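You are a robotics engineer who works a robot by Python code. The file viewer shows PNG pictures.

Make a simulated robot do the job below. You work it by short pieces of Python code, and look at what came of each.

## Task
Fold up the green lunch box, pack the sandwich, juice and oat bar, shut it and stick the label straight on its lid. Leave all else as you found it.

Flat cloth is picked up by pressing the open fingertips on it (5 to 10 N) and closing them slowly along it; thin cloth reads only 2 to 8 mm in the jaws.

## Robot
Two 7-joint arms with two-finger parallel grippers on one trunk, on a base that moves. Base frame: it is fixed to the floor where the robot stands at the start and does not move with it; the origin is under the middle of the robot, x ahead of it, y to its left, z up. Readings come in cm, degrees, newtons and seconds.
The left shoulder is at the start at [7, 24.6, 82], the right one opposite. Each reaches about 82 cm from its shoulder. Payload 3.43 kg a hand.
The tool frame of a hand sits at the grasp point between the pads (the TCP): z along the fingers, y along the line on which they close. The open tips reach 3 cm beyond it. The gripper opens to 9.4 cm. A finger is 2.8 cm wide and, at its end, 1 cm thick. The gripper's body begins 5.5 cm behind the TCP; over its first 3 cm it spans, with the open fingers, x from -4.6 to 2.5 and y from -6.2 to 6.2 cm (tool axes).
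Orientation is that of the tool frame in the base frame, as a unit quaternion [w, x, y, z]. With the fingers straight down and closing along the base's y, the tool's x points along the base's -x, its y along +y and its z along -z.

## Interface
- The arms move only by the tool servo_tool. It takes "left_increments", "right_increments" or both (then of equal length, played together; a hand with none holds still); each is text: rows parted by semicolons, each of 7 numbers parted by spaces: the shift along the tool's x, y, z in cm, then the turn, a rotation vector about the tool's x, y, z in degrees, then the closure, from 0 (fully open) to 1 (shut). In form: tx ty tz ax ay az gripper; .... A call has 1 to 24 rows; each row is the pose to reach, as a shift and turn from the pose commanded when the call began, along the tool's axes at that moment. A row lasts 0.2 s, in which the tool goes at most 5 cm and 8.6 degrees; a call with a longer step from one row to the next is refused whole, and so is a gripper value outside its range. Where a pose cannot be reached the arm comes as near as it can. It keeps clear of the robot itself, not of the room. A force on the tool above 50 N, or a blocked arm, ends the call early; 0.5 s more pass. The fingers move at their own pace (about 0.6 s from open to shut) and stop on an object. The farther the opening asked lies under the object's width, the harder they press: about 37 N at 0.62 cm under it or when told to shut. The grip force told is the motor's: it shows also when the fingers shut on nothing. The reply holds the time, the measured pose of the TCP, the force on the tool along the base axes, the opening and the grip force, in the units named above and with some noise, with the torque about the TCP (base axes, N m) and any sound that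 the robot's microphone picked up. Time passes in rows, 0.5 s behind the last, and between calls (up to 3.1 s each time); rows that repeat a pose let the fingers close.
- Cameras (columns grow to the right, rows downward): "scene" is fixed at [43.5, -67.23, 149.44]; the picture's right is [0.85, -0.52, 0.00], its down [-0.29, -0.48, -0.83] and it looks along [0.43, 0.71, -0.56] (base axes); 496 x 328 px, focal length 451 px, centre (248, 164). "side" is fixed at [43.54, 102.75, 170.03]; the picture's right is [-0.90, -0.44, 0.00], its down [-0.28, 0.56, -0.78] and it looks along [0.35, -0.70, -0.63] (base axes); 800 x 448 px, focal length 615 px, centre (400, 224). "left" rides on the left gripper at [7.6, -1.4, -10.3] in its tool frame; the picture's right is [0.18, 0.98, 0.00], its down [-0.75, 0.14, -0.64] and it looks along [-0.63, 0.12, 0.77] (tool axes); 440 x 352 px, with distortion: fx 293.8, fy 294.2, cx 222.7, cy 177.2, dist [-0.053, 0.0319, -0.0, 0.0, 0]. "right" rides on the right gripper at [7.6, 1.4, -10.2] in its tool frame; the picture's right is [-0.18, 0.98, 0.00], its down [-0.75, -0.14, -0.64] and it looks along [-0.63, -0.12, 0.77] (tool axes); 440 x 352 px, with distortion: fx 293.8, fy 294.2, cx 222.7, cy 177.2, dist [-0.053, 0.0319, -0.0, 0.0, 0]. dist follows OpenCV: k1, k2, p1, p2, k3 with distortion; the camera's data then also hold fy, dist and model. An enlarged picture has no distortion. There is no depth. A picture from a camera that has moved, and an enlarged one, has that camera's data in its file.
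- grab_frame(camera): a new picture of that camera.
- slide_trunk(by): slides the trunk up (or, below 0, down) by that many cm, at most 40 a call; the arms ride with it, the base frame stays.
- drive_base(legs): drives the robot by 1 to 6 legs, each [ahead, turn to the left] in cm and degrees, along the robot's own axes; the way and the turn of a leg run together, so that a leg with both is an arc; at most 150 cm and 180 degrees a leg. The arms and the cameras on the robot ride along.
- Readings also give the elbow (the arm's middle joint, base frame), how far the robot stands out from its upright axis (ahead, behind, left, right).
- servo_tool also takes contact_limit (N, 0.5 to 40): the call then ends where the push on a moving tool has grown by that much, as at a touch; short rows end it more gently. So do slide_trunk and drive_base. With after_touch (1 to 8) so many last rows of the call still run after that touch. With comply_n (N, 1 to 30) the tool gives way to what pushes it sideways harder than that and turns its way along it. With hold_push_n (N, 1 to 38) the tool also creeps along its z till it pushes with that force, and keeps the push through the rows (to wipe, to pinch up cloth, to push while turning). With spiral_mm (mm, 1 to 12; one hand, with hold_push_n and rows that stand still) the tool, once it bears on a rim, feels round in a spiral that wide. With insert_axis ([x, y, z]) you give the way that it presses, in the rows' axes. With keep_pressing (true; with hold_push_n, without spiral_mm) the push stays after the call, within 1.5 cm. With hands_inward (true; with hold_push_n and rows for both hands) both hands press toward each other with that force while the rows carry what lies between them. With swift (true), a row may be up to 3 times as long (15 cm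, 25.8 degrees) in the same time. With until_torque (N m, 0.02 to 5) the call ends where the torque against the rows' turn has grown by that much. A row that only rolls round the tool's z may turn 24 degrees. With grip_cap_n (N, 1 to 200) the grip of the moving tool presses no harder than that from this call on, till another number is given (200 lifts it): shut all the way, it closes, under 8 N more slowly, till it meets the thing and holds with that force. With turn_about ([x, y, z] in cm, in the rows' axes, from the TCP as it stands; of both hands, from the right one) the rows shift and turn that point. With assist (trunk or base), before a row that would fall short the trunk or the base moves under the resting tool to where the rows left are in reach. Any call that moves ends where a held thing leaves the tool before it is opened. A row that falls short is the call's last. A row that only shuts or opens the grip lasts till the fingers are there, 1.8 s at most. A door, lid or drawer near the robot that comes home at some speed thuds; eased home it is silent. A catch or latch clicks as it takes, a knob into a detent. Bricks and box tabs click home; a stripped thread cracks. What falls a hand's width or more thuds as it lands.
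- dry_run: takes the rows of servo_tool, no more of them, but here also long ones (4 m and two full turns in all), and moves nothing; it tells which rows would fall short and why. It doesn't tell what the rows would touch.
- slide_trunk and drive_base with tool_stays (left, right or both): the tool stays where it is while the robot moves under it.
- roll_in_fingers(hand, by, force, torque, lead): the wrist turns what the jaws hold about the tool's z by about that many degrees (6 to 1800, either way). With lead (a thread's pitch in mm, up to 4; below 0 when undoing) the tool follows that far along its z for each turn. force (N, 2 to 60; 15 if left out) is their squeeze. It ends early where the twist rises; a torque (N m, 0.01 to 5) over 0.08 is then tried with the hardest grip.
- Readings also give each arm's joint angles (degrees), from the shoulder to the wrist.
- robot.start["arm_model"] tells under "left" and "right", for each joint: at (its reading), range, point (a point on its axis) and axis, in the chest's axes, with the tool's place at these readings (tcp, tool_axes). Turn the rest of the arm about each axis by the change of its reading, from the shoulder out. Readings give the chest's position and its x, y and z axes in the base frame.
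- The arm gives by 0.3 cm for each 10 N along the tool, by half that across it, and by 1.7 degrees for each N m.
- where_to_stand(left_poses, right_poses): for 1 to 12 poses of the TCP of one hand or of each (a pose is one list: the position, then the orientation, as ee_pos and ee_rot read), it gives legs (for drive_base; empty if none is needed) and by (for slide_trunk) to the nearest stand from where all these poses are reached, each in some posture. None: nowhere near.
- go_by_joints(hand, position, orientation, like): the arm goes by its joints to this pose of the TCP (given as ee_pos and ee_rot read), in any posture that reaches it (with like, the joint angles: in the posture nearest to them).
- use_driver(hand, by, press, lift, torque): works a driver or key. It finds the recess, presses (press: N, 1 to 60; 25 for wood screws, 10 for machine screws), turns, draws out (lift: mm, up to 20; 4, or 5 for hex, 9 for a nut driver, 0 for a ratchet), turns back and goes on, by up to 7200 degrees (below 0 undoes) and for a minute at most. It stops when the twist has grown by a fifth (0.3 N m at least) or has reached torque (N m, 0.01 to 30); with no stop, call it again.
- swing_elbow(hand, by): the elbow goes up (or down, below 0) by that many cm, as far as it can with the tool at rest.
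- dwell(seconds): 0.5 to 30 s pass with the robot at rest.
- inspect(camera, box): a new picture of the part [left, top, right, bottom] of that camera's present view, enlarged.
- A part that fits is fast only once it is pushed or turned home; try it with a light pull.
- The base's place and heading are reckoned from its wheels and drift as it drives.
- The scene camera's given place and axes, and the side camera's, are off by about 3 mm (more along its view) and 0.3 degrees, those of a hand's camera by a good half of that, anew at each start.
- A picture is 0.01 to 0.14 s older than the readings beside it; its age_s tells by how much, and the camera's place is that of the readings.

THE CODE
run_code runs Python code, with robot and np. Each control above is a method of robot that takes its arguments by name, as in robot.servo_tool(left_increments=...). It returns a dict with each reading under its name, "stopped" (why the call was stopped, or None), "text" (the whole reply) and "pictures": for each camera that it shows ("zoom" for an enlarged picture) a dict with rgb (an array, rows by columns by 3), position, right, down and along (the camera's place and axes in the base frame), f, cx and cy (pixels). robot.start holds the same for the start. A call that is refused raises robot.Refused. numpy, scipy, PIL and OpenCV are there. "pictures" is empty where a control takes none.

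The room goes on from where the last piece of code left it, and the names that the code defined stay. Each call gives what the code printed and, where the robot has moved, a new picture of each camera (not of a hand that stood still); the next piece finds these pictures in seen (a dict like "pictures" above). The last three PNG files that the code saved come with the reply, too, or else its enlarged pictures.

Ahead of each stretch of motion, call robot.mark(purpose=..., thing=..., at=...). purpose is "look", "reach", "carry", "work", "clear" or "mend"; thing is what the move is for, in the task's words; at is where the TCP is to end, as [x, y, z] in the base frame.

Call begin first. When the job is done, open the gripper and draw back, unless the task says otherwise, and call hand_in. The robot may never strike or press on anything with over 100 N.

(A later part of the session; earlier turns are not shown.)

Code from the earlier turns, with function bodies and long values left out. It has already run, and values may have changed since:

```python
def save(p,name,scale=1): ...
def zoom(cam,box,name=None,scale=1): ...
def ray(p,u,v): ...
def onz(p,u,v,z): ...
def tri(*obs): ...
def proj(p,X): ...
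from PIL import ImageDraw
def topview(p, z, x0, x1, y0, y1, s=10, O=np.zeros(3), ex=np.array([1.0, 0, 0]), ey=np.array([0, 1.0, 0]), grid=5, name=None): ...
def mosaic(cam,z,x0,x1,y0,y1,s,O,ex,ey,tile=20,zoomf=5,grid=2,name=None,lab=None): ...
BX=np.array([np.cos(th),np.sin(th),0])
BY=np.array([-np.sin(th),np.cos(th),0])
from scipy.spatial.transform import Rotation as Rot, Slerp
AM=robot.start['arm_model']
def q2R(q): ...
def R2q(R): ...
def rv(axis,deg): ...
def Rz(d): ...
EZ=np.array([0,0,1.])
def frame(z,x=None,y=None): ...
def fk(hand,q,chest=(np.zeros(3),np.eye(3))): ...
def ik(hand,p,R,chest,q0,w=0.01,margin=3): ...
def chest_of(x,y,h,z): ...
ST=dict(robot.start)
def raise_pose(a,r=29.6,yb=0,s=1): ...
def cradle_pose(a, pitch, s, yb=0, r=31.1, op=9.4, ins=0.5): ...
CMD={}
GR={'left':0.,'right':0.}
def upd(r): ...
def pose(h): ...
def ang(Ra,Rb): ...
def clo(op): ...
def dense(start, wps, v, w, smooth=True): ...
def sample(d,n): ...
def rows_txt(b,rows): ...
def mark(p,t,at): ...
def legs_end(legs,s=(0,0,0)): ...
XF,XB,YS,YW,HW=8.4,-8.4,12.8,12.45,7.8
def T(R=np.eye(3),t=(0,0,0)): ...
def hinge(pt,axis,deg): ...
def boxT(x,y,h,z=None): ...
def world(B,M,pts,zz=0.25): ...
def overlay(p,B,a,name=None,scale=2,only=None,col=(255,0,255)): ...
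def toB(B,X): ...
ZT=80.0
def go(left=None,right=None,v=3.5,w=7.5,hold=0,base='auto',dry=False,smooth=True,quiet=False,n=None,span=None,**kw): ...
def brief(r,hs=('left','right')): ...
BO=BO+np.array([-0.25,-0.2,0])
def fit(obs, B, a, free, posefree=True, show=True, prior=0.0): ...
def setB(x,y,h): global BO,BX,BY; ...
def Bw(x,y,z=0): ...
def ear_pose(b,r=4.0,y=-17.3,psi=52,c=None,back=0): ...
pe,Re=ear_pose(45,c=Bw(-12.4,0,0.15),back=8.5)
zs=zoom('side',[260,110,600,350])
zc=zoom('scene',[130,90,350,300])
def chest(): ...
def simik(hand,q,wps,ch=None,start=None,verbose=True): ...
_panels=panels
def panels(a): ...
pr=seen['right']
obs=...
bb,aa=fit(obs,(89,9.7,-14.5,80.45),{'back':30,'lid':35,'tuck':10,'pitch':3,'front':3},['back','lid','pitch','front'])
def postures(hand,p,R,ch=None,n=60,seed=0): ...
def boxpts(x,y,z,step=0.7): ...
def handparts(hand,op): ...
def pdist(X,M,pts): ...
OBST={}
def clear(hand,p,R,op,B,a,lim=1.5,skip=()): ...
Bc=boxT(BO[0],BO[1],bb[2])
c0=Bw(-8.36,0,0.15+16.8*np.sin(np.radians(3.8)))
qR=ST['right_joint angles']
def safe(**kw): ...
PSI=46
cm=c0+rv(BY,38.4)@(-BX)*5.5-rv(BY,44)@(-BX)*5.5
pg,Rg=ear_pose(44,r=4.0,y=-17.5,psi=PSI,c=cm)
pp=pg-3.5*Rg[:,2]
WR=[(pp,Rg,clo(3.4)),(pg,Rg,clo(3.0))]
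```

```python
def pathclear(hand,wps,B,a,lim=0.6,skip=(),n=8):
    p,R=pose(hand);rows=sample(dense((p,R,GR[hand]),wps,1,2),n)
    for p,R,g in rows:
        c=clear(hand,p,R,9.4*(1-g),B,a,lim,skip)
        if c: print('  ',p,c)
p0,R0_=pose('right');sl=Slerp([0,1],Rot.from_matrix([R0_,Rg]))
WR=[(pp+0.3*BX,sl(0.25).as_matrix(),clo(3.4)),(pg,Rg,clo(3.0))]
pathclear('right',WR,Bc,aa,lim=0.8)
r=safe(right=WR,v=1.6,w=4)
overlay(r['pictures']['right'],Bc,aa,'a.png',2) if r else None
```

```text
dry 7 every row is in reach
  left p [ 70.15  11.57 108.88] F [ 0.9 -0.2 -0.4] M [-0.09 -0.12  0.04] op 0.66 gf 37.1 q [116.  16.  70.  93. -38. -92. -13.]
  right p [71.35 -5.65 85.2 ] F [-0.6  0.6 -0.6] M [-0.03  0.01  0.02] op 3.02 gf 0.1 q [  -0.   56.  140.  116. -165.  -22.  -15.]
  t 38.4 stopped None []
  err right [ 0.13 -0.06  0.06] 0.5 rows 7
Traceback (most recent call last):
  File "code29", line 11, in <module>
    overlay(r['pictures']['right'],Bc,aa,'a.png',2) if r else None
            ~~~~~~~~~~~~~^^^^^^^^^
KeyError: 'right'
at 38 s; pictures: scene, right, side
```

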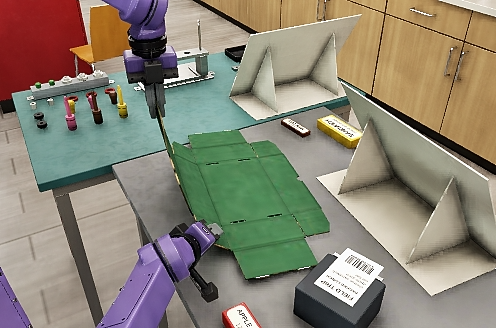

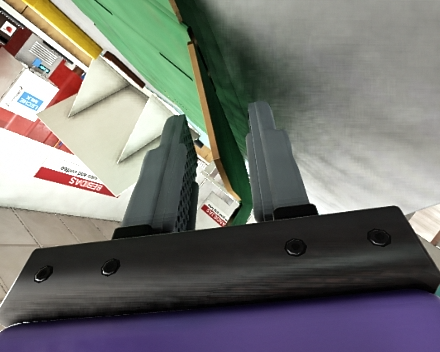

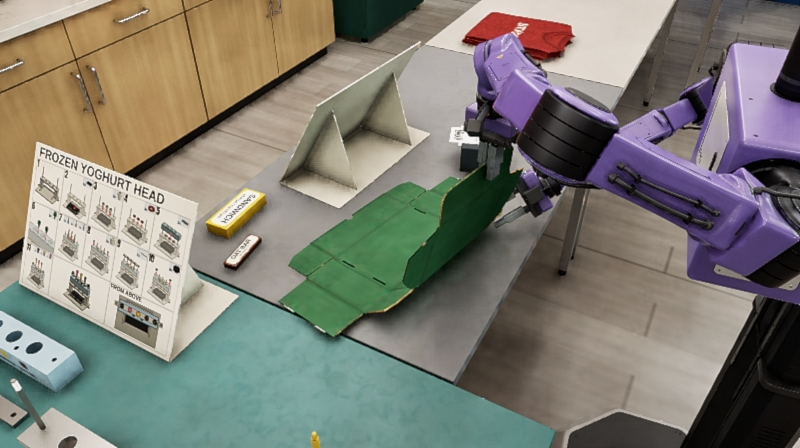

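```python
def drawhand(im,p,hand,scale,op=None,pr_=None):
    d=ImageDraw.Draw(im);P,R=pr_ or pose(hand);h=(ST[hand+'_opening'] if op is None else op)/2
    for s in(1,-1):
        Q=np.array([[-1.4,s*h,-2],[-1.4,s*h,3],[1.4,s*h,3],[1.4,s*h,-2]])@R.T+P
        d.line([tuple(u) for u in proj(p,Q)*scale],fill=(255,255,0),width=1)
pr=seen['right']
im=overlay(pr,Bc,aa,None,2.5,only=['ebM','back','sM','duM']);drawhand(im,pr,'right',2.5);im.save('a.png')
```

```text
at 38 s; pictures: a.png
```

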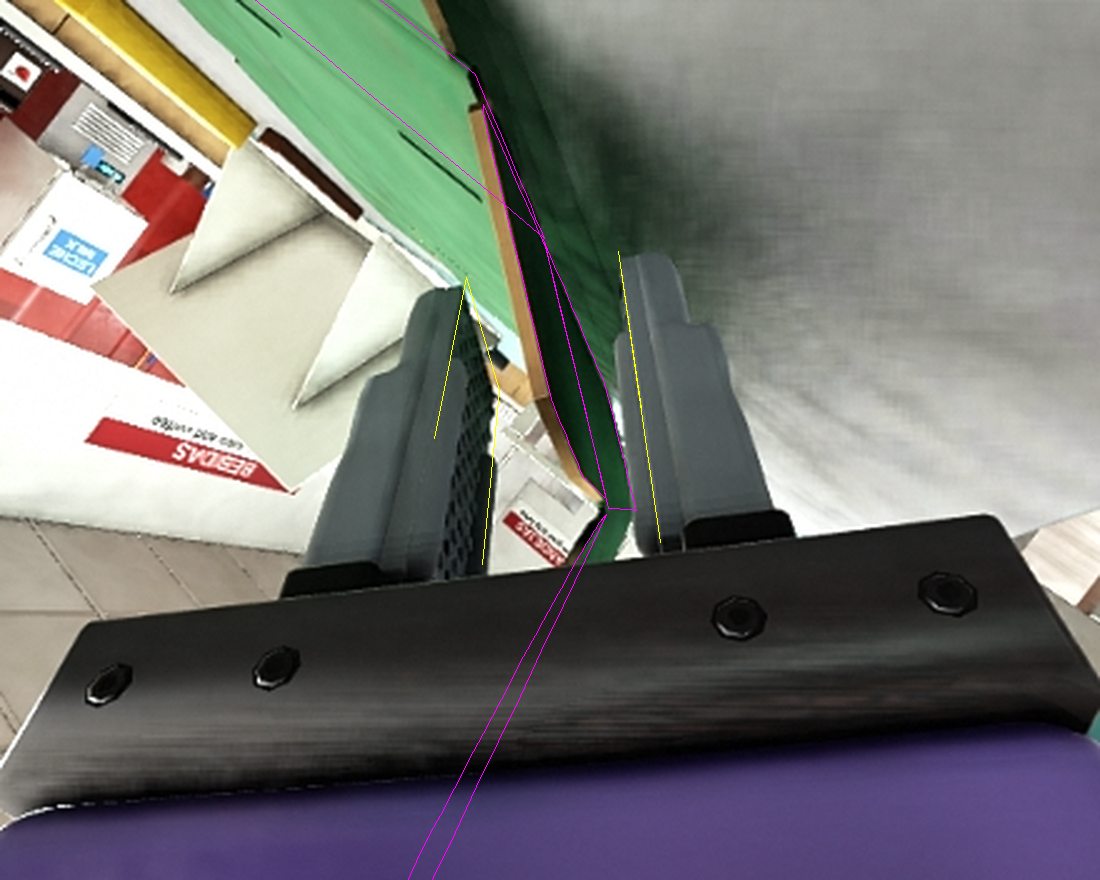

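```python
def dirw(b): return rv(BY,b)@(-BX)
pL,RL=CMD['left']
top_model=c0+7.75*dirw(38.4)+16.35*dirw(77.5)+7.15*EZ
print('left TCP - top edge (box axes)',np.array([BX,BY,EZ])@(pL-top_model))
yb=(pL-top_model)@BY
cT=Bw(-8.4,0,0.12)
def cc(b): return cm+(cT-cm)*np.clip((b-44)/20,0,1)
def both(b,phi):
    pr_,Rr_=ear_pose(b,r=3.3,y=-16.8,psi=PSI,c=cc(b))
    pl_=cc(b)+7.75*dirw(b)+16.35*dirw(phi)+(7.15-0.7)*EZ+yb*BY
    return (pl_,RL,clo(0.85)),(pr_,Rr_,1)
l0,r0=both(44,78)
seq=[both(b,np.interp(b,[44,65,90,120],[78,86,88,88])) for b in (50,57,64,72,80,90,100,110,120)]
print(l0[0],pL,r0[0],pg)
print(clear('right',*seq[-1][1][:2],0.5,Bc,{'back':120,'lid':-32},skip=('ebM',)))
r=safe(left=[l0],right=[r0],v=0.6,hold=2)
if r:
    mark('work','green lunch box back wall',seq[-1][1][0])
    r=safe(left=[s[0] for s in seq[:6]],right=[s[1] for s in seq[:6]],v=1.0,w=4,hold=3,contact_limit=15)
```

```text
left TCP - top edge (box axes) [-0.34 -3.1  -0.28]
[ 70.82  11.51 108.69] [ 70.22  11.66 108.91] [71.88 -5.03 84.65] [71.22 -5.59 85.14]
[('f-', 'sM', 1.2)]
dry 2 every row is in reach
  left p [ 70.72  11.37 108.81] F [-0.7  2.1  0.9] M [ 0.01 -0.1  -0.11] op 0.72 gf 14.1 q [116.  15.  69.  91. -38. -92. -14.]
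  right p [71.86 -5.24 84.7 ] F [-0.1 -1.6 -0.3] M [ 0.02 -0.13  0.09] op 0.62 gf 36.8 q [   1.   55.  139.  114. -164.  -22.  -16.]
  t 39.5 stopped None ['left_mean force: [0.08, 1.71, 0.7]', 'right_mean force: [-0.38, -1.18, -0.17]']
  err left [-0.1  -0.14  0.12] 0.2 rows 4
  err right [-0.02 -0.21  0.05] 0.4 rows 4
dry 13 every row is in reach
  left p [ 79.13   9.16 110.77] F [ 0.2 -0.2  1.5] M [ 0.01 -0.01  0.03] op 0.83 gf 1.5 q [ 110.    2.   70.   61.  -32. -102.  -24.]
  right p [76.18 -6.21 86.29] F [ 0.5 -1.8  9.6] M [-0.09 -0.57 -0.11] op 0.67 gf 36.7 q [ 42.  58. 113.  96. -69. -46. -42.]
  t 44.0 stopped None ['left_mean force: [0.34, -1.17, 1.68]', 'right_mean force: [-0.12, -1.24, 9.96]']
  err left [-0.14 -0.23  0.11] 0.2 rows 16
  err right [ 0.19 -0.15  0.71] 1.6 rows 16
at 44 s; pictures: scene, right, left, side
```

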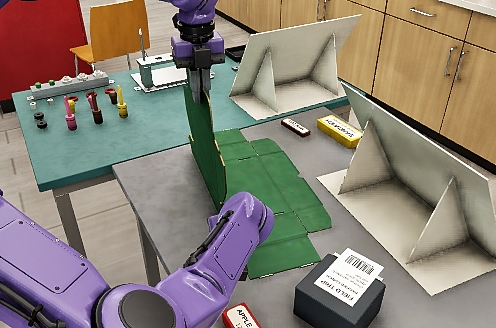

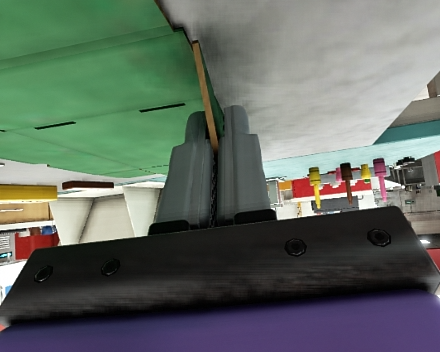

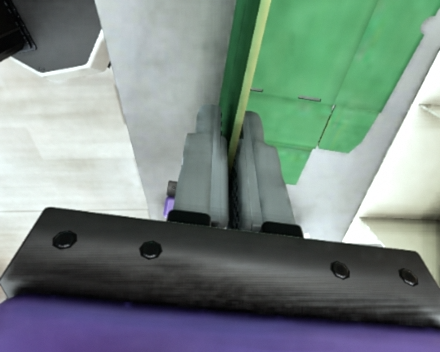

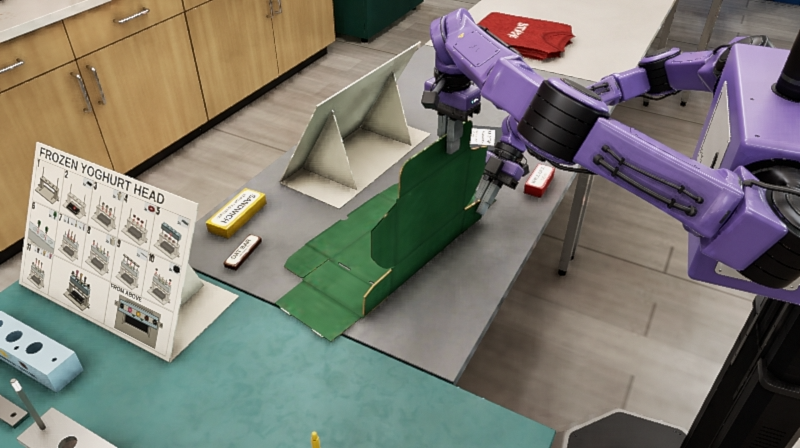

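```python
zs=zoom('side',[260,110,600,350]);zc=zoom('scene',[130,70,350,300])
a1={'back':84,'lid':5,'tuck':0}
overlay(zs,boxT(*bb),a1,'a.png',1.5);overlay(zc,boxT(*bb),a1,'b.png',2.5)
pr=seen['right'];im=overlay(pr,Bc,a1,None,2.5);drawhand(im,pr,'right',2.5);im.save('c.png')
```

```text
at 44 s; pictures: a.png, b.png, c.png
```

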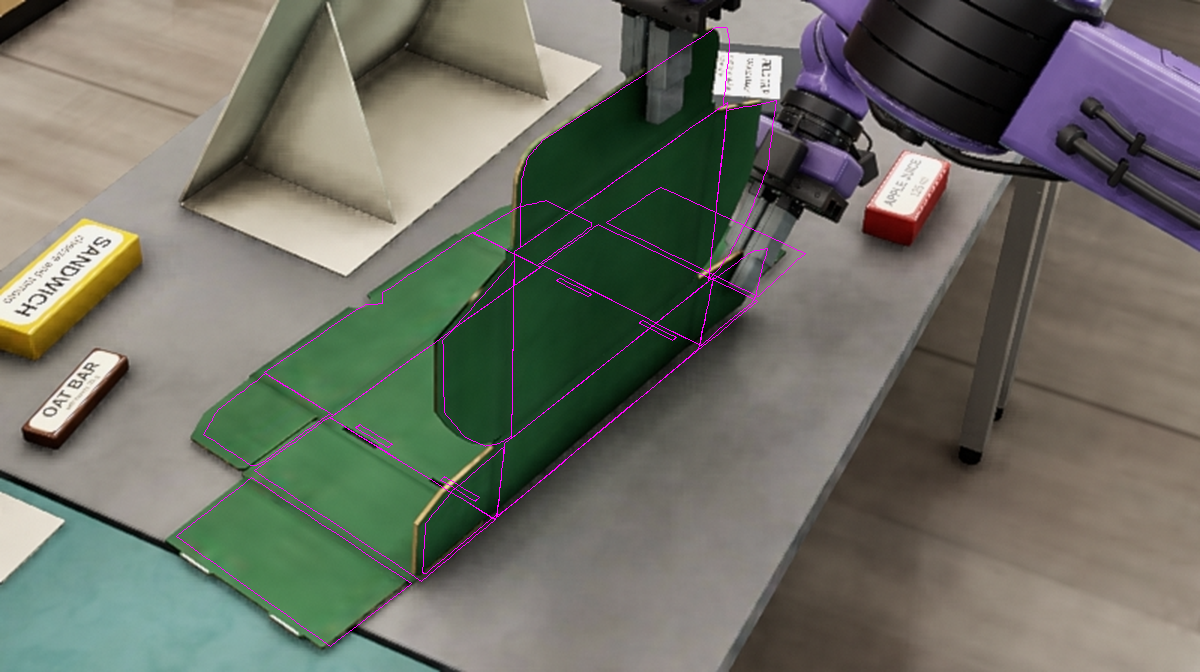

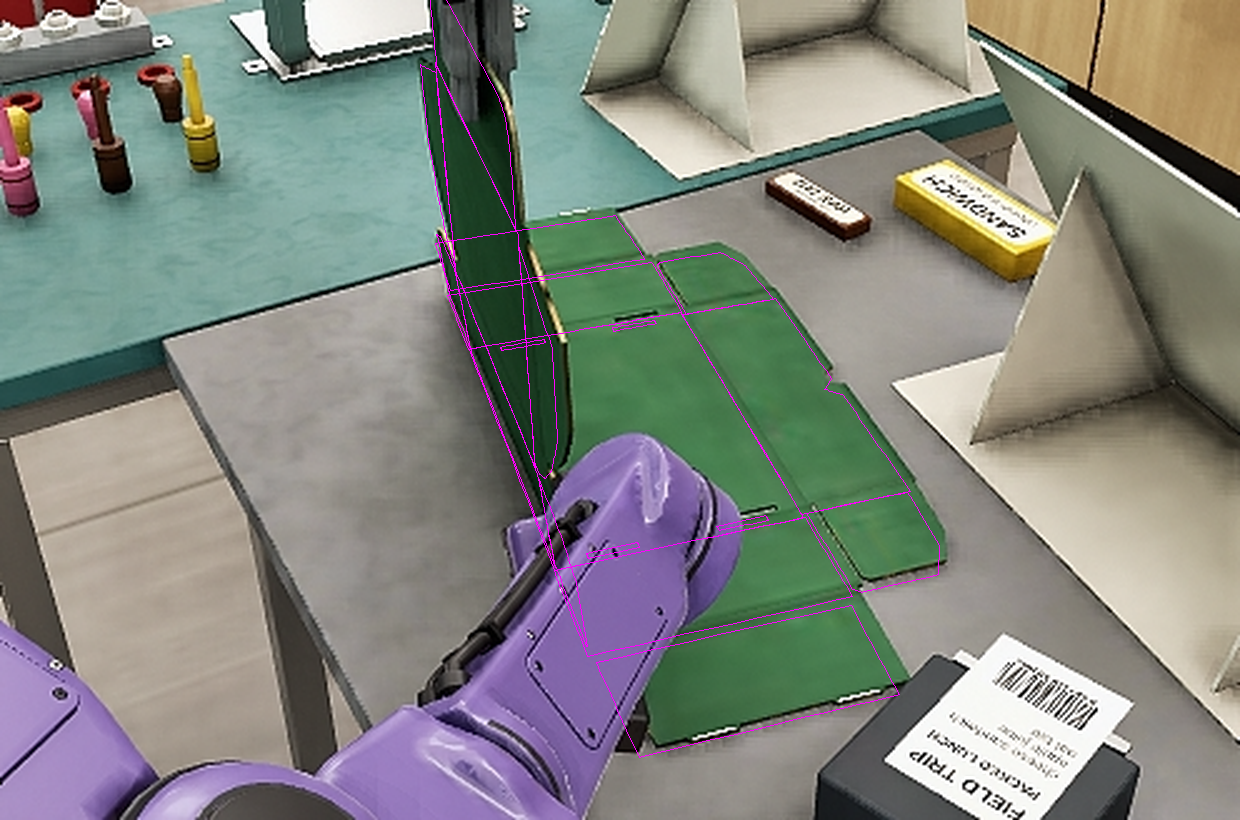

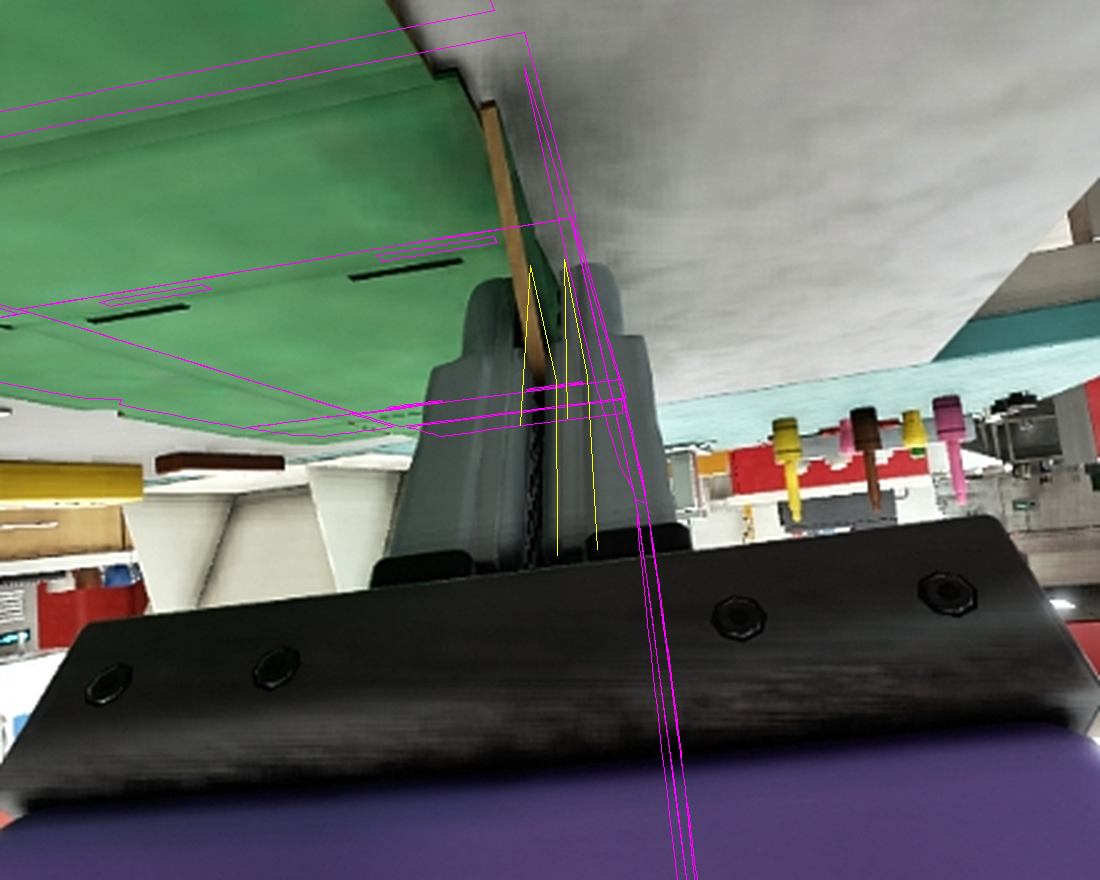

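```python
def both(b,phi,r=3.85):
    pr_,Rr_=ear_pose(b,r=r,y=-16.8,psi=PSI,c=cT)
    pl_=cT+0.4*BX+7.75*dirw(b-4)+16.35*dirw(phi)+(7.15-0.7)*EZ+(yb+0.4)*BY
    return (pl_,RL,clo(0.85)),(pr_,Rr_,1)
seq=[both(b,p) for b,p in ((96,88),(103,88),(110,87),(117,86),(124,86))]
r=safe(left=[s[0] for s in seq],right=[s[1] for s in seq],v=1.0,w=4,hold=3,contact_limit=15)
zs=zoom('side',[260,110,600,350])
overlay(zs,boxT(bb[0]+.8,bb[1]+.5,bb[2]+.7,bb[3]),{'back':118,'lid':-30},'a.png',1.5)
```

```text
dry 10 every row is in reach
  left p [ 82.82   8.87 109.66] F [ 1.9 -1.8 -0.8] M [-0.04 -0.04  0.02] op 0.82 gf 2.0 q [ 106.   -6.   70.   44.  -30. -105.  -30.]
  right p [79.34 -7.09 85.54] F [-1.2 -0.8  8.5] M [ 0.04 -0.4   0.21] op 0.66 gf 37.1 q [ 52.  40. 111.  59. -30. -88. -33.]
  t 46.8 stopped None ['left_mean force: [1.76, -1.05, 0.1]', 'right_mean force: [-0.15, -0.27, 7.75]']
  err left [-0.14 -0.01  0.07] 0.2 rows 13
  err right [ 0.09 -0.21  0.44] 1.2 rows 13
at 47 s; pictures: scene, right, left, side, a.png
```

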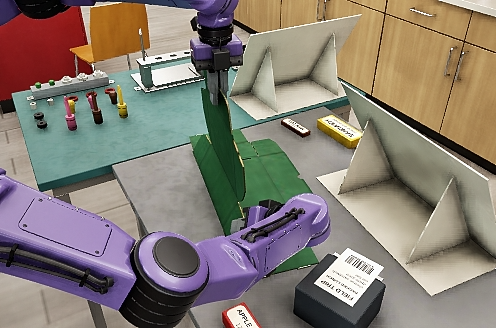

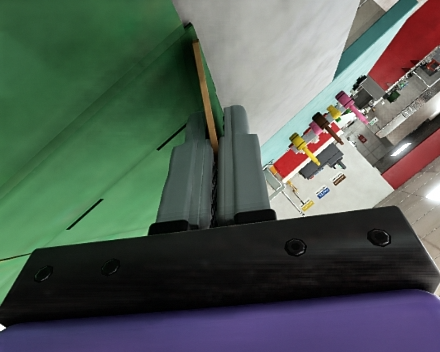

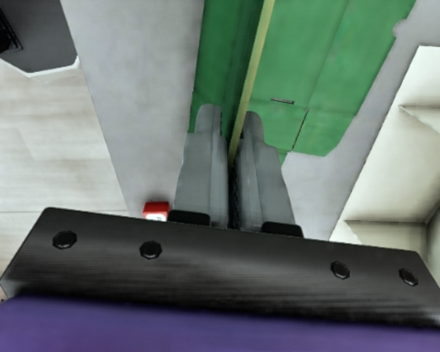

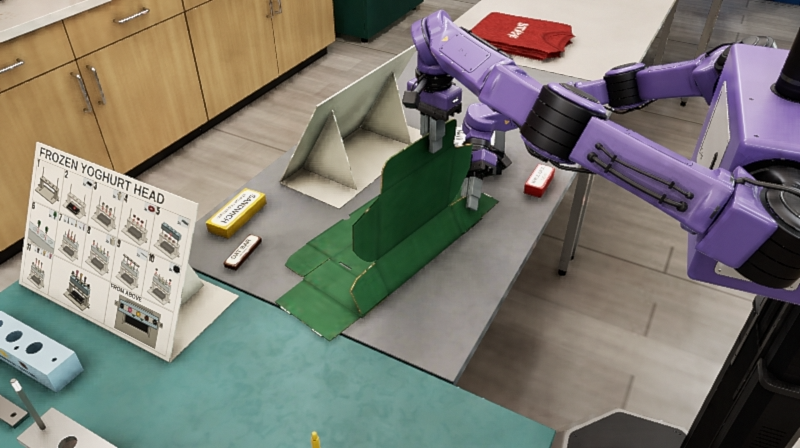

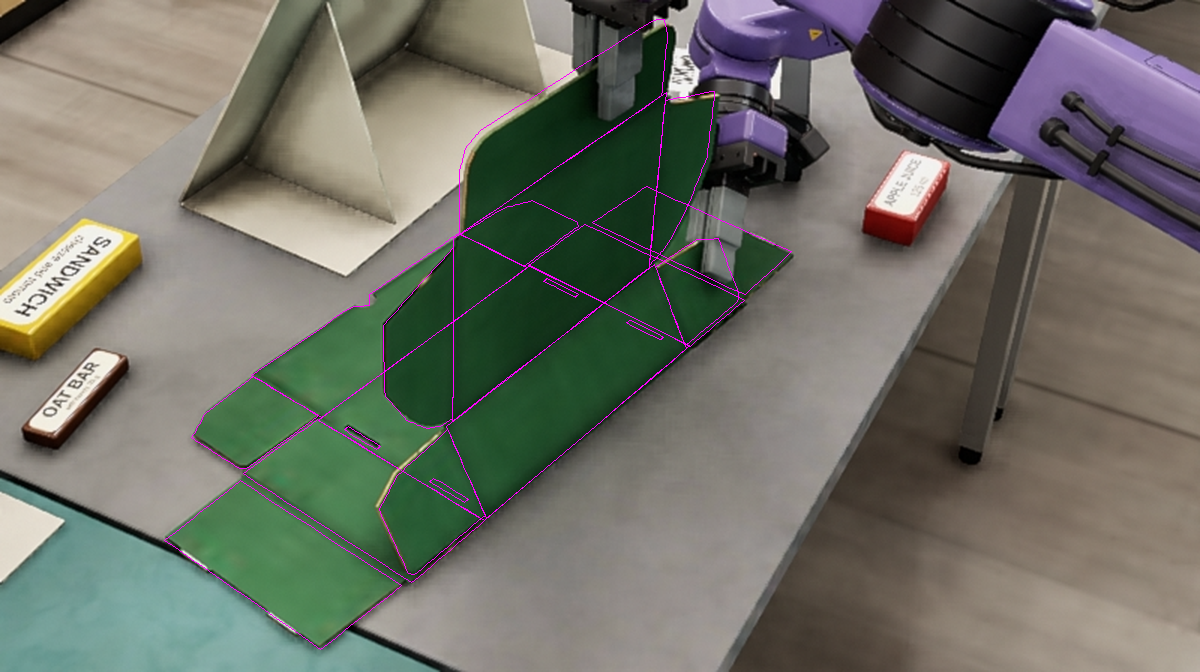

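```python
seq=[both(b,p,r=4.1) for b,p in ((114,86),(104,87),(94,88))]
r=safe(left=[s[0] for s in seq],right=[s[1] for s in seq],v=1.5,w=6,hold=4)
zs=zoom('side',[260,110,600,350])
bb=(bb[0]+.8,bb[1]+.5,bb[2]+.7,bb[3])
overlay(zs,boxT(*bb),{'back':92,'lid':-3},'a.png',1.5)
```

```text
dry 6 every row is in reach
  left p [ 79.74   9.77 110.83] F [0.6 0.8 1.2] M [-0.01 -0.01  0.04] op 0.79 gf 0.6 q [ 110.    2.   71.   60.  -32. -103.  -24.]
  right p [76.49 -6.29 86.34] F [-0.4 -0.2 -1.9] M [-0.07 -0.05  0.  ] op 0.64 gf 36.7 q [ 44.  56. 113.  92. -62. -53. -41.]
  t 48.9 stopped None ['left_mean force: [-0.3, 0.31, 0.4]', 'right_mean force: [0.31, 0.2, -0.94]']
  err left [-0.02  0.09  0.17] 0.2 rows 10
  err right [ 0.07 -0.12 -0.02] 0.5 rows 10
at 49 s; pictures: scene, right, left, side, a.png
```

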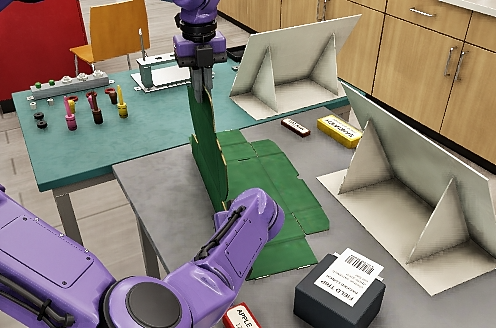

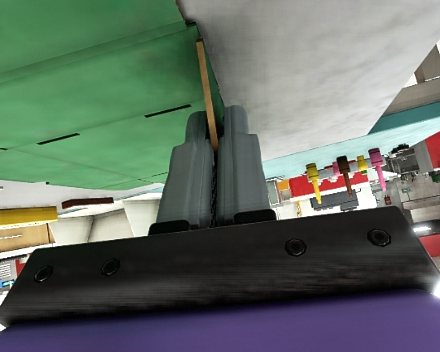

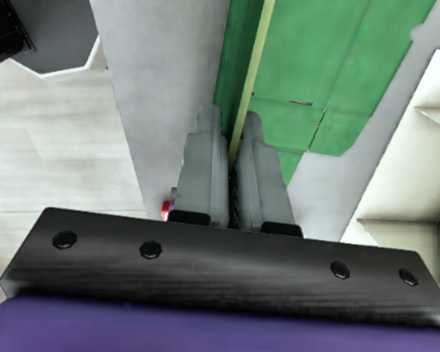

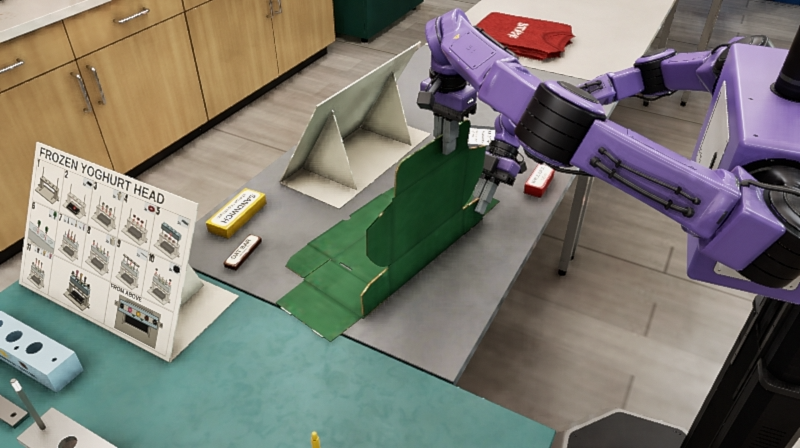

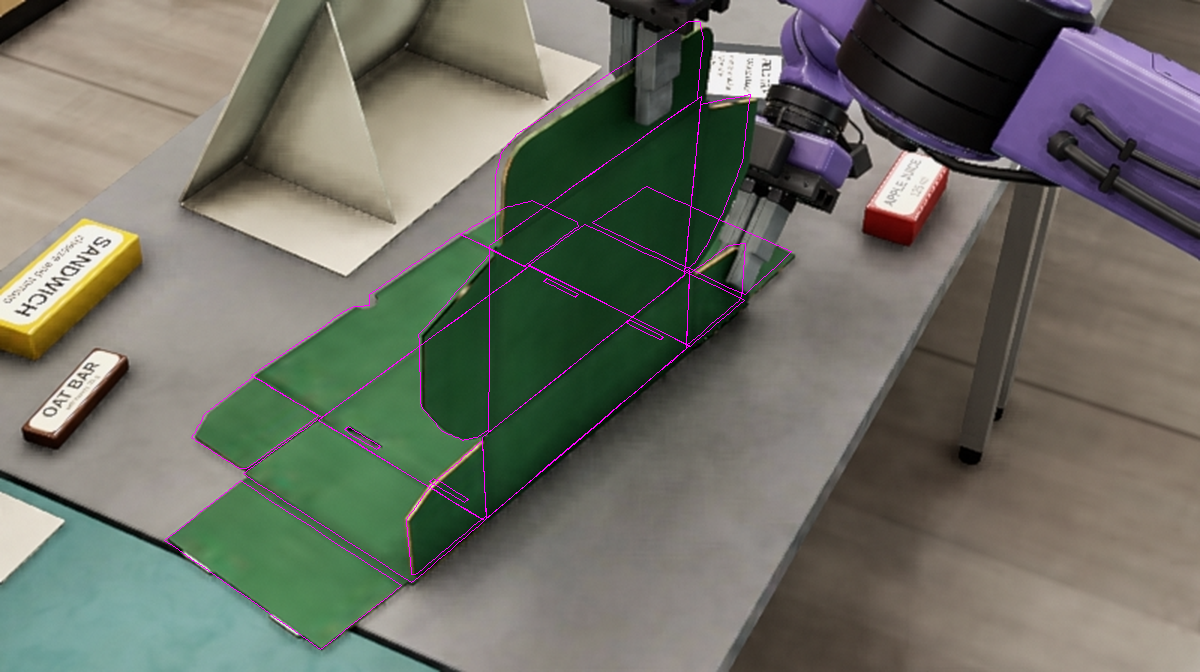

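```python
setB(bb[0]-.25,bb[1]-.2,bb[2])
piv0=Bw(-8.4,0,0);pL,RL=CMD['left'];rel=pL-piv0;print(piv0,rel)
TW=[(0,piv0[0]-1.5,piv0[1]+.3,3),(12,76.5,14,5),(45,74,15,5.5),(80,74,15,5.5),(115,75.5,15,5.5),(150,77.5,15,5.5),(180,78.3,15,5),(191.6,78.5,15,3),(191.6,78.5,15,0)]
WL=[(np.array([x,y,ZT+z])+Rz(t)@rel,Rz(t)@RL,1) for t,x,y,z in TW]
cardM=T(Rz(-6.5),(115.3,-17.5,81));OB2={'card':(cardM,np.array([9.5,21,30])),'yog':(T(Rz(0),(122,48,81)),np.array([10,10,30])),'juice':(OBST['juice'][0],np.array([2.7,4.7,30])),'disp':OBST['disp'],'mast':(T(Rz(5.7),(23,7,80)),np.array([13,12,30]))}
TWa=np.array(TW[:-1])
for t in range(0,192,12):
    x=np.interp(t,TWa[:,0],TWa[:,1]);y=np.interp(t,TWa[:,0],TWa[:,2]);h=bb[2]+t
    Bm=boxT(x+8.4*np.cos(np.radians(h)),y+8.4*np.sin(np.radians(h)),h)
    X=np.vstack([world(Bm,M,np.vstack([np.linspace(a,b,6) for a,b in zip(pts,pts[1:]+pts[:1])])) for M,pts in panels({'back':90}).values()])
    print(t,{k:round(float(np.linalg.norm(np.maximum(np.abs((np.linalg.inv(M)@np.c_[X,np.ones(len(X))].T).T[:,:3])-hs,0),axis=1).min()),1) for k,(M,hs) in OB2.items()})
pR,RR=CMD['right']
WR=[(pR-0.5*RR[:,2]+0.2*EZ,RR,clo(3)),(pR-6*RR[:,2],RR,clo(3)),(pR-14*RR[:,2]-4*BX,RR,clo(3))]
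go(left=WL,dry=True);go(right=WR,dry=True)
simik('left',ST['left_joint angles'],WL)
```

```text
[81.35 12.66 80.  ] [-1.6  -2.97 30.66]
0 {'card': 5.0, 'yog': 9.7, 'juice': 5.9, 'disp': 4.0, 'mast': 38.1}
12 {'card': 7.0, 'yog': 12.8, 'juice': 7.6, 'disp': 7.7, 'mast': 38.9}
24 {'card': 5.3, 'yog': 16.0, 'juice': 12.0, 'disp': 10.3, 'mast': 39.0}
36 {'card': 4.7, 'yog': 18.8, 'juice': 17.3, 'disp': 11.5, 'mast': 34.7}
48 {'card': 4.0, 'yog': 19.7, 'juice': 22.8, 'disp': 14.6, 'mast': 29.8}
60 {'card': 3.3, 'yog': 18.2, 'juice': 27.7, 'disp': 19.6, 'mast': 24.0}
72 {'card': 6.0, 'yog': 15.6, 'juice': 31.7, 'disp': 25.4, 'mast': 18.1}
84 {'card': 6.8, 'yog': 13.8, 'juice': 34.6, 'disp': 31.3, 'mast': 13.3}
96 {'card': 8.9, 'yog': 12.5, 'juice': 35.9, 'disp': 35.7, 'mast': 11.3}
108 {'card': 14.2, 'yog': 10.4, 'juice': 34.9, 'disp': 38.9, 'mast': 10.9}
120 {'card': 20.0, 'yog': 12.5, 'juice': 31.5, 'disp': 40.1, 'mast': 9.0}
132 {'card': 24.5, 'yog': 13.4, 'juice': 27.0, 'disp': 37.0, 'mast': 8.1}
144 {'card': 28.2, 'yog': 13.9, 'juice': 20.9, 'disp': 32.4, 'mast': 8.8}
156 {'card': 30.8, 'yog': 17.3, 'juice': 14.8, 'disp': 26.3, 'mast': 10.7}
168 {'card': 31.9, 'yog': 22.2, 'juice': 10.1, 'disp': 20.3, 'mast': 12.4}
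180 {'card': 31.6, 'yog': 27.6, 'juice': 7.9, 'disp': 15.1, 'mast': 14.2}
dry 29 every row is in reach
dry 7 every row is in reach
    [ 110.    2.   71.   61.  -32. -103.  -24.] [ 55.  33. 132.]
    [124.   9.  65.  75. -22. -99.  12.] [ 52.  36. 138.]
    [129.   5.  55.  73. -15. -94.  43.] [ 51.  35. 139.]
    [131.   1.  45.  67.  -6. -92.  73.] [ 51.  33. 140.]
    [133.  -2.  35.  64.   3. -91. 105.] [ 51.  31. 141.]
    [136.  -5.  26.  71.   7. -80. 133.] [ 50.  30. 141.]
    [135.  -6.  26.  72.   6. -77. 132.] [ 50.  30. 141.]
   worst 0.0 margin 17
at 49 s; pictures: scene, side
```

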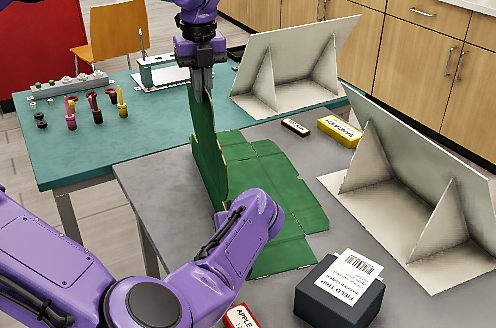

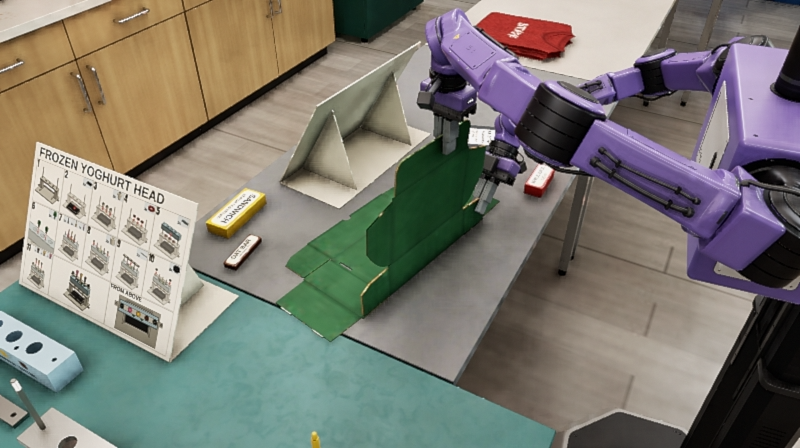

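```python
mark('clear','green lunch box back wall ear',WR[-1][0])
r=safe(left=[(pL-0.6*EZ,RL,clo(0.85)),(pL-0.7*EZ,RL,1)],right=WR,span={'left':(0.2,0.8)},quiet=True)
rel=rel-0.7*EZ
WL=[(np.array([x,y,ZT+z])+Rz(t)@rel,Rz(t)@RL,1) for t,x,y,z in TW]
mark('carry','green lunch box',WL[-1][0])
r=safe(left=WL[:2],v=1.5,w=5)
```

```text
dry 7 every row is in reach
dry 6 every row is in reach
  left p [ 75.54  10.79 115.  ] F [ 1.  -0.5  0. ] M [-0.02 -0.04 -0.02] op 0.64 gf 23.8 q [ 118.    8.   70.   74.  -27. -102.   -7.]
  right p [ 71.04 -14.93  96.18] F [-0.2  0.  -0.3] M [-0.01 -0.01  0.01] op 3.02 gf 0.1 q [ 44.  82. 118. 112. -46. -57. -44.]
  t 52.5 stopped None []
  err left [-0.02  0.03  0.04] 0.4 rows 6
at 53 s; pictures: scene, right, left, side
```

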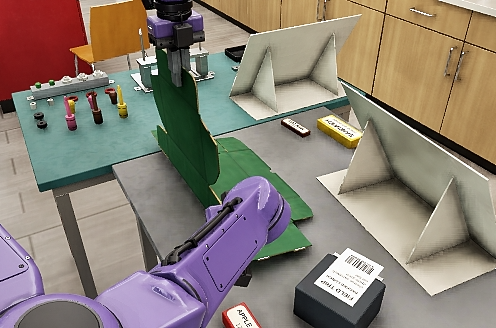

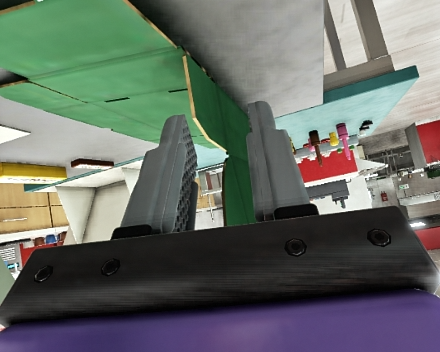

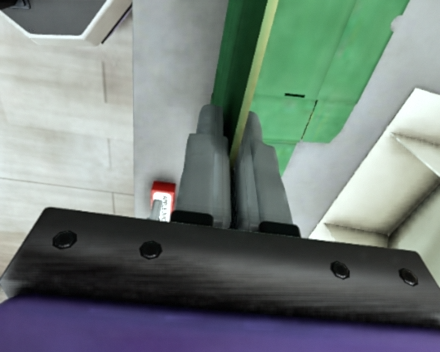

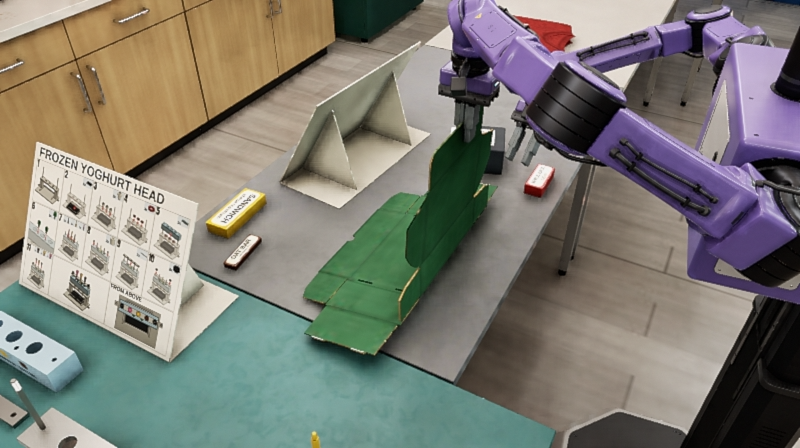

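```python
r=safe(left=WL[2:-1],v=3,w=8.2)
zs=zoom('side',[300,110,640,400]);save(zs,'a.png',1.5)
```

```text
dry 23 every row is in reach
  left p [ 79.32  18.24 113.01] F [-0.3 -0.5 -0.1] M [-0.01  0.03 -0.05] op 0.64 gf 23.5 q [137.  -5.  26.  71.   8. -81. 133.]
  right p [ 71.04 -14.93  96.18] F [-0.1 -0.1 -0.3] M [0.   0.04 0.02] op 3.02 gf 0.1 q [ 44.  82. 118. 112. -46. -57. -44.]
  t 57.8 stopped None []
  err left [-0.15  0.01  0.05] 0.2 rows 23
at 58 s; pictures: scene, left, side, a.png
```

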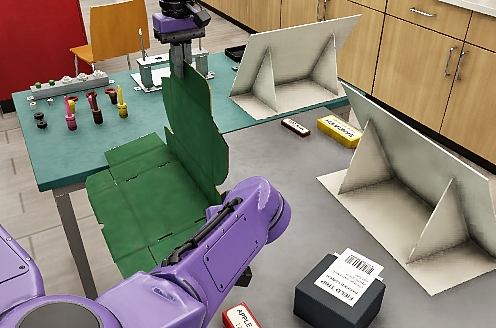

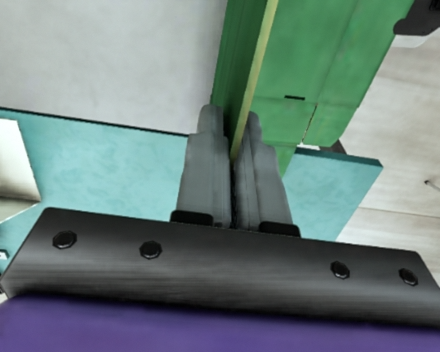

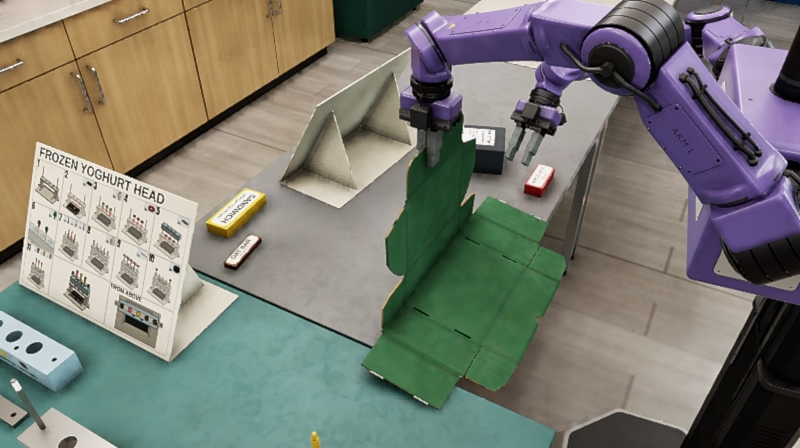

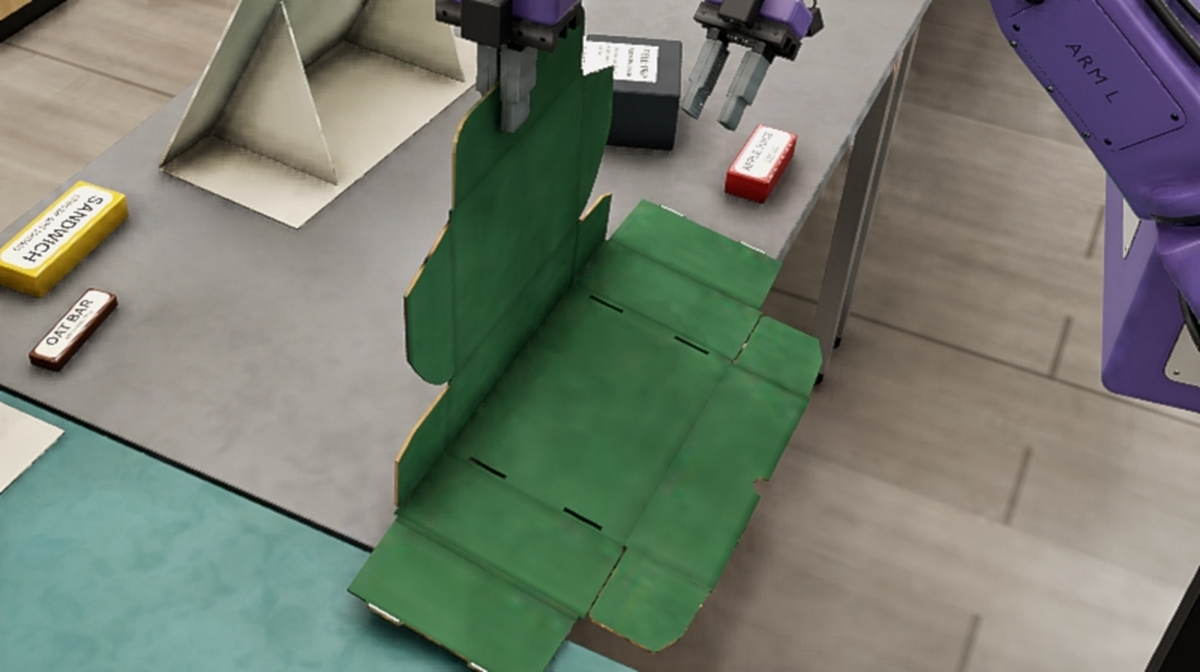

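```python
def panels(a):
    P=_panels(a)
    Mp=T(t=(0,0,a.get('dz',0)))@hinge((XF,0,0),(0,1,0),a.get('pitch',0))@hinge((0,0,0),(1,0,0),a.get('roll',0))
    return {k:(Mp@M,x) for k,(M,x) in P.items()}
zc=zoom('scene',[60,100,260,290]);save(zc,'a.png',2.5)
```

```text
at 58 s; pictures: a.png
```

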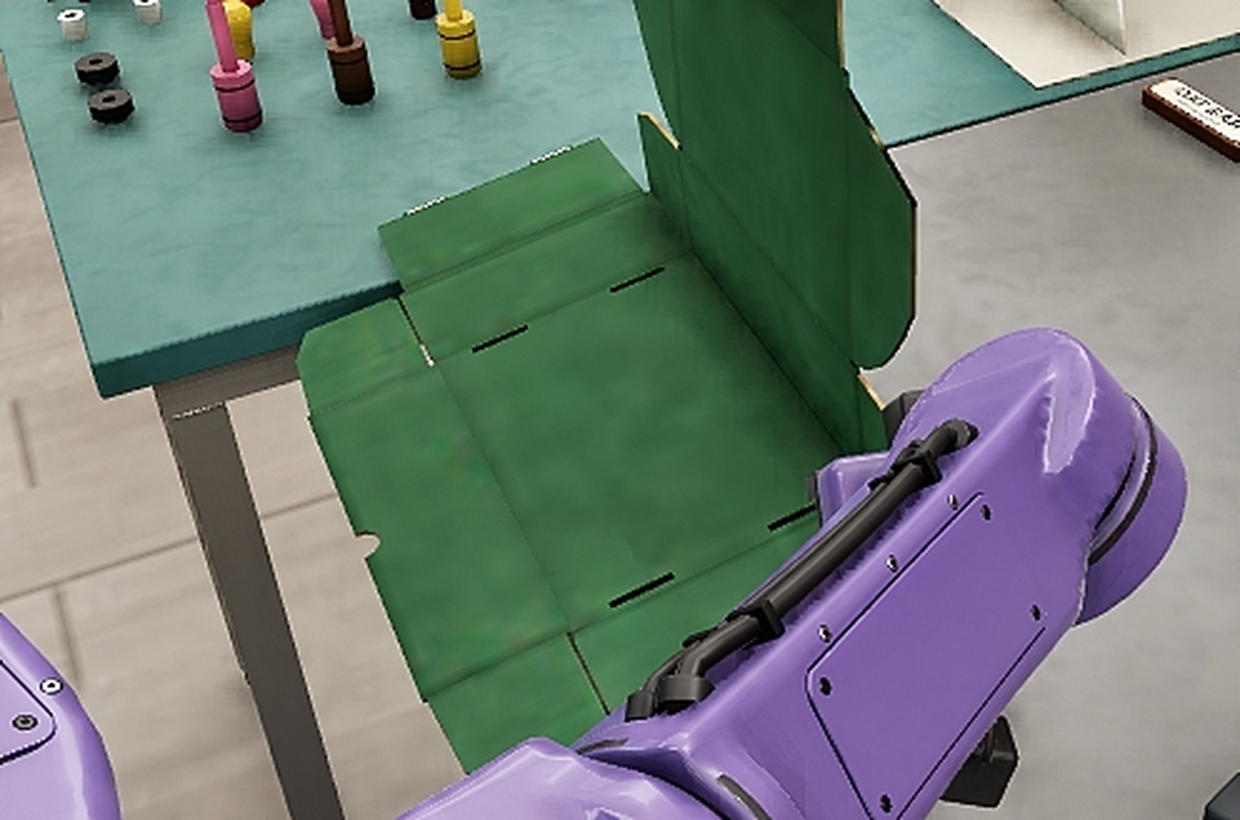

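```python
obs=[(zs,'base',(-4.4,-12.1),(488,467),1.5),(zs,'base',(4.4,-12.1),(583,518),1.5),(zs,'base',(-4.4,12.1),(606,304),1.5),(zs,'base',(4.4,12.1),(692,345),1.5),(zs,'iM',(-7.8,-28.85),(349,590),1.5),(zs,'iP',(-7.8,28.85),(642,200),1.5),(zs,'iP',(7.8,28.85),(781,262),1.5),
(zc,'base',(-4.4,-12.1),(637,280),2.5),(zc,'base',(4.4,-12.1),(500,339),2.5),(zc,'base',(4.4,12.1),(642,591),2.5),(zc,'iM',(-7.8,-28.85),(599,138),2.5),(zc,'iM',(7.8,-28.85),(379,227),2.5)]
b2,a2=fit(obs,(72,15,178,80.45),{'pitch':5,'dz':1,'roll':0},['pitch','dz','roll'])
print('table edge', onz(zs,790/1.5,243/1.5,80.45),onz(zs,921/1.5,20/1.5,80.45))
```

```text
pose [ 71.19  16.12 177.47  80.45] {'pitch': 8.9, 'dz': -0.1, 'roll': -0.6} res [0.17 0.1  0.07 0.04 0.05 0.08 0.19 0.13 0.18 0.27 0.07 0.14]
table edge [ 62.33 -15.73  80.45] [ 59.97 -68.21  80.45]
at 58 s; pictures: none, as the robot has not moved
```

```python
pL,RL=CMD['left']
tgt=pL+np.array([0.8,-0.7,-2.9])
mark('carry','green lunch box',tgt)
r=safe(left=[(tgt,Rz(0.5)@RL,1)],v=1.0,hold=2)
zs=zoom('side',[300,110,640,400]);zc=zoom('scene',[60,100,260,290])
bb=(71.2,15.5,178,80.45);aa={'back':91,'lid':-3}
overlay(zs,boxT(*bb),aa,'a.png',1.5);overlay(zc,boxT(*bb),aa,'b.png',2.5)
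```

```text
dry 5 every row is in reach
  left p [ 80.1   17.68 110.6 ] F [-0.3  3.1  6.4] M [-0.22  0.07 -0.05] op 0.64 gf 23.4 q [133.  -7.  25.  69.   8. -79. 133.]
  right p [ 70.88 -14.96  96.48] F [ 0.8 -0.2 -0.6] M [0.02 0.   0.01] op 3.02 gf 0.1 q [ 44.  82. 118. 112. -46. -57. -44.]
  t 59.3 stopped None ['left_mean force: [0.32, 2.06, 5.52]', 'right_mean force: [0.24, -0.05, 0.09]']
  err left [-0.17  0.15  0.54] 0.4 rows 7
at 59 s; pictures: scene, left, side, a.png, b.png
```

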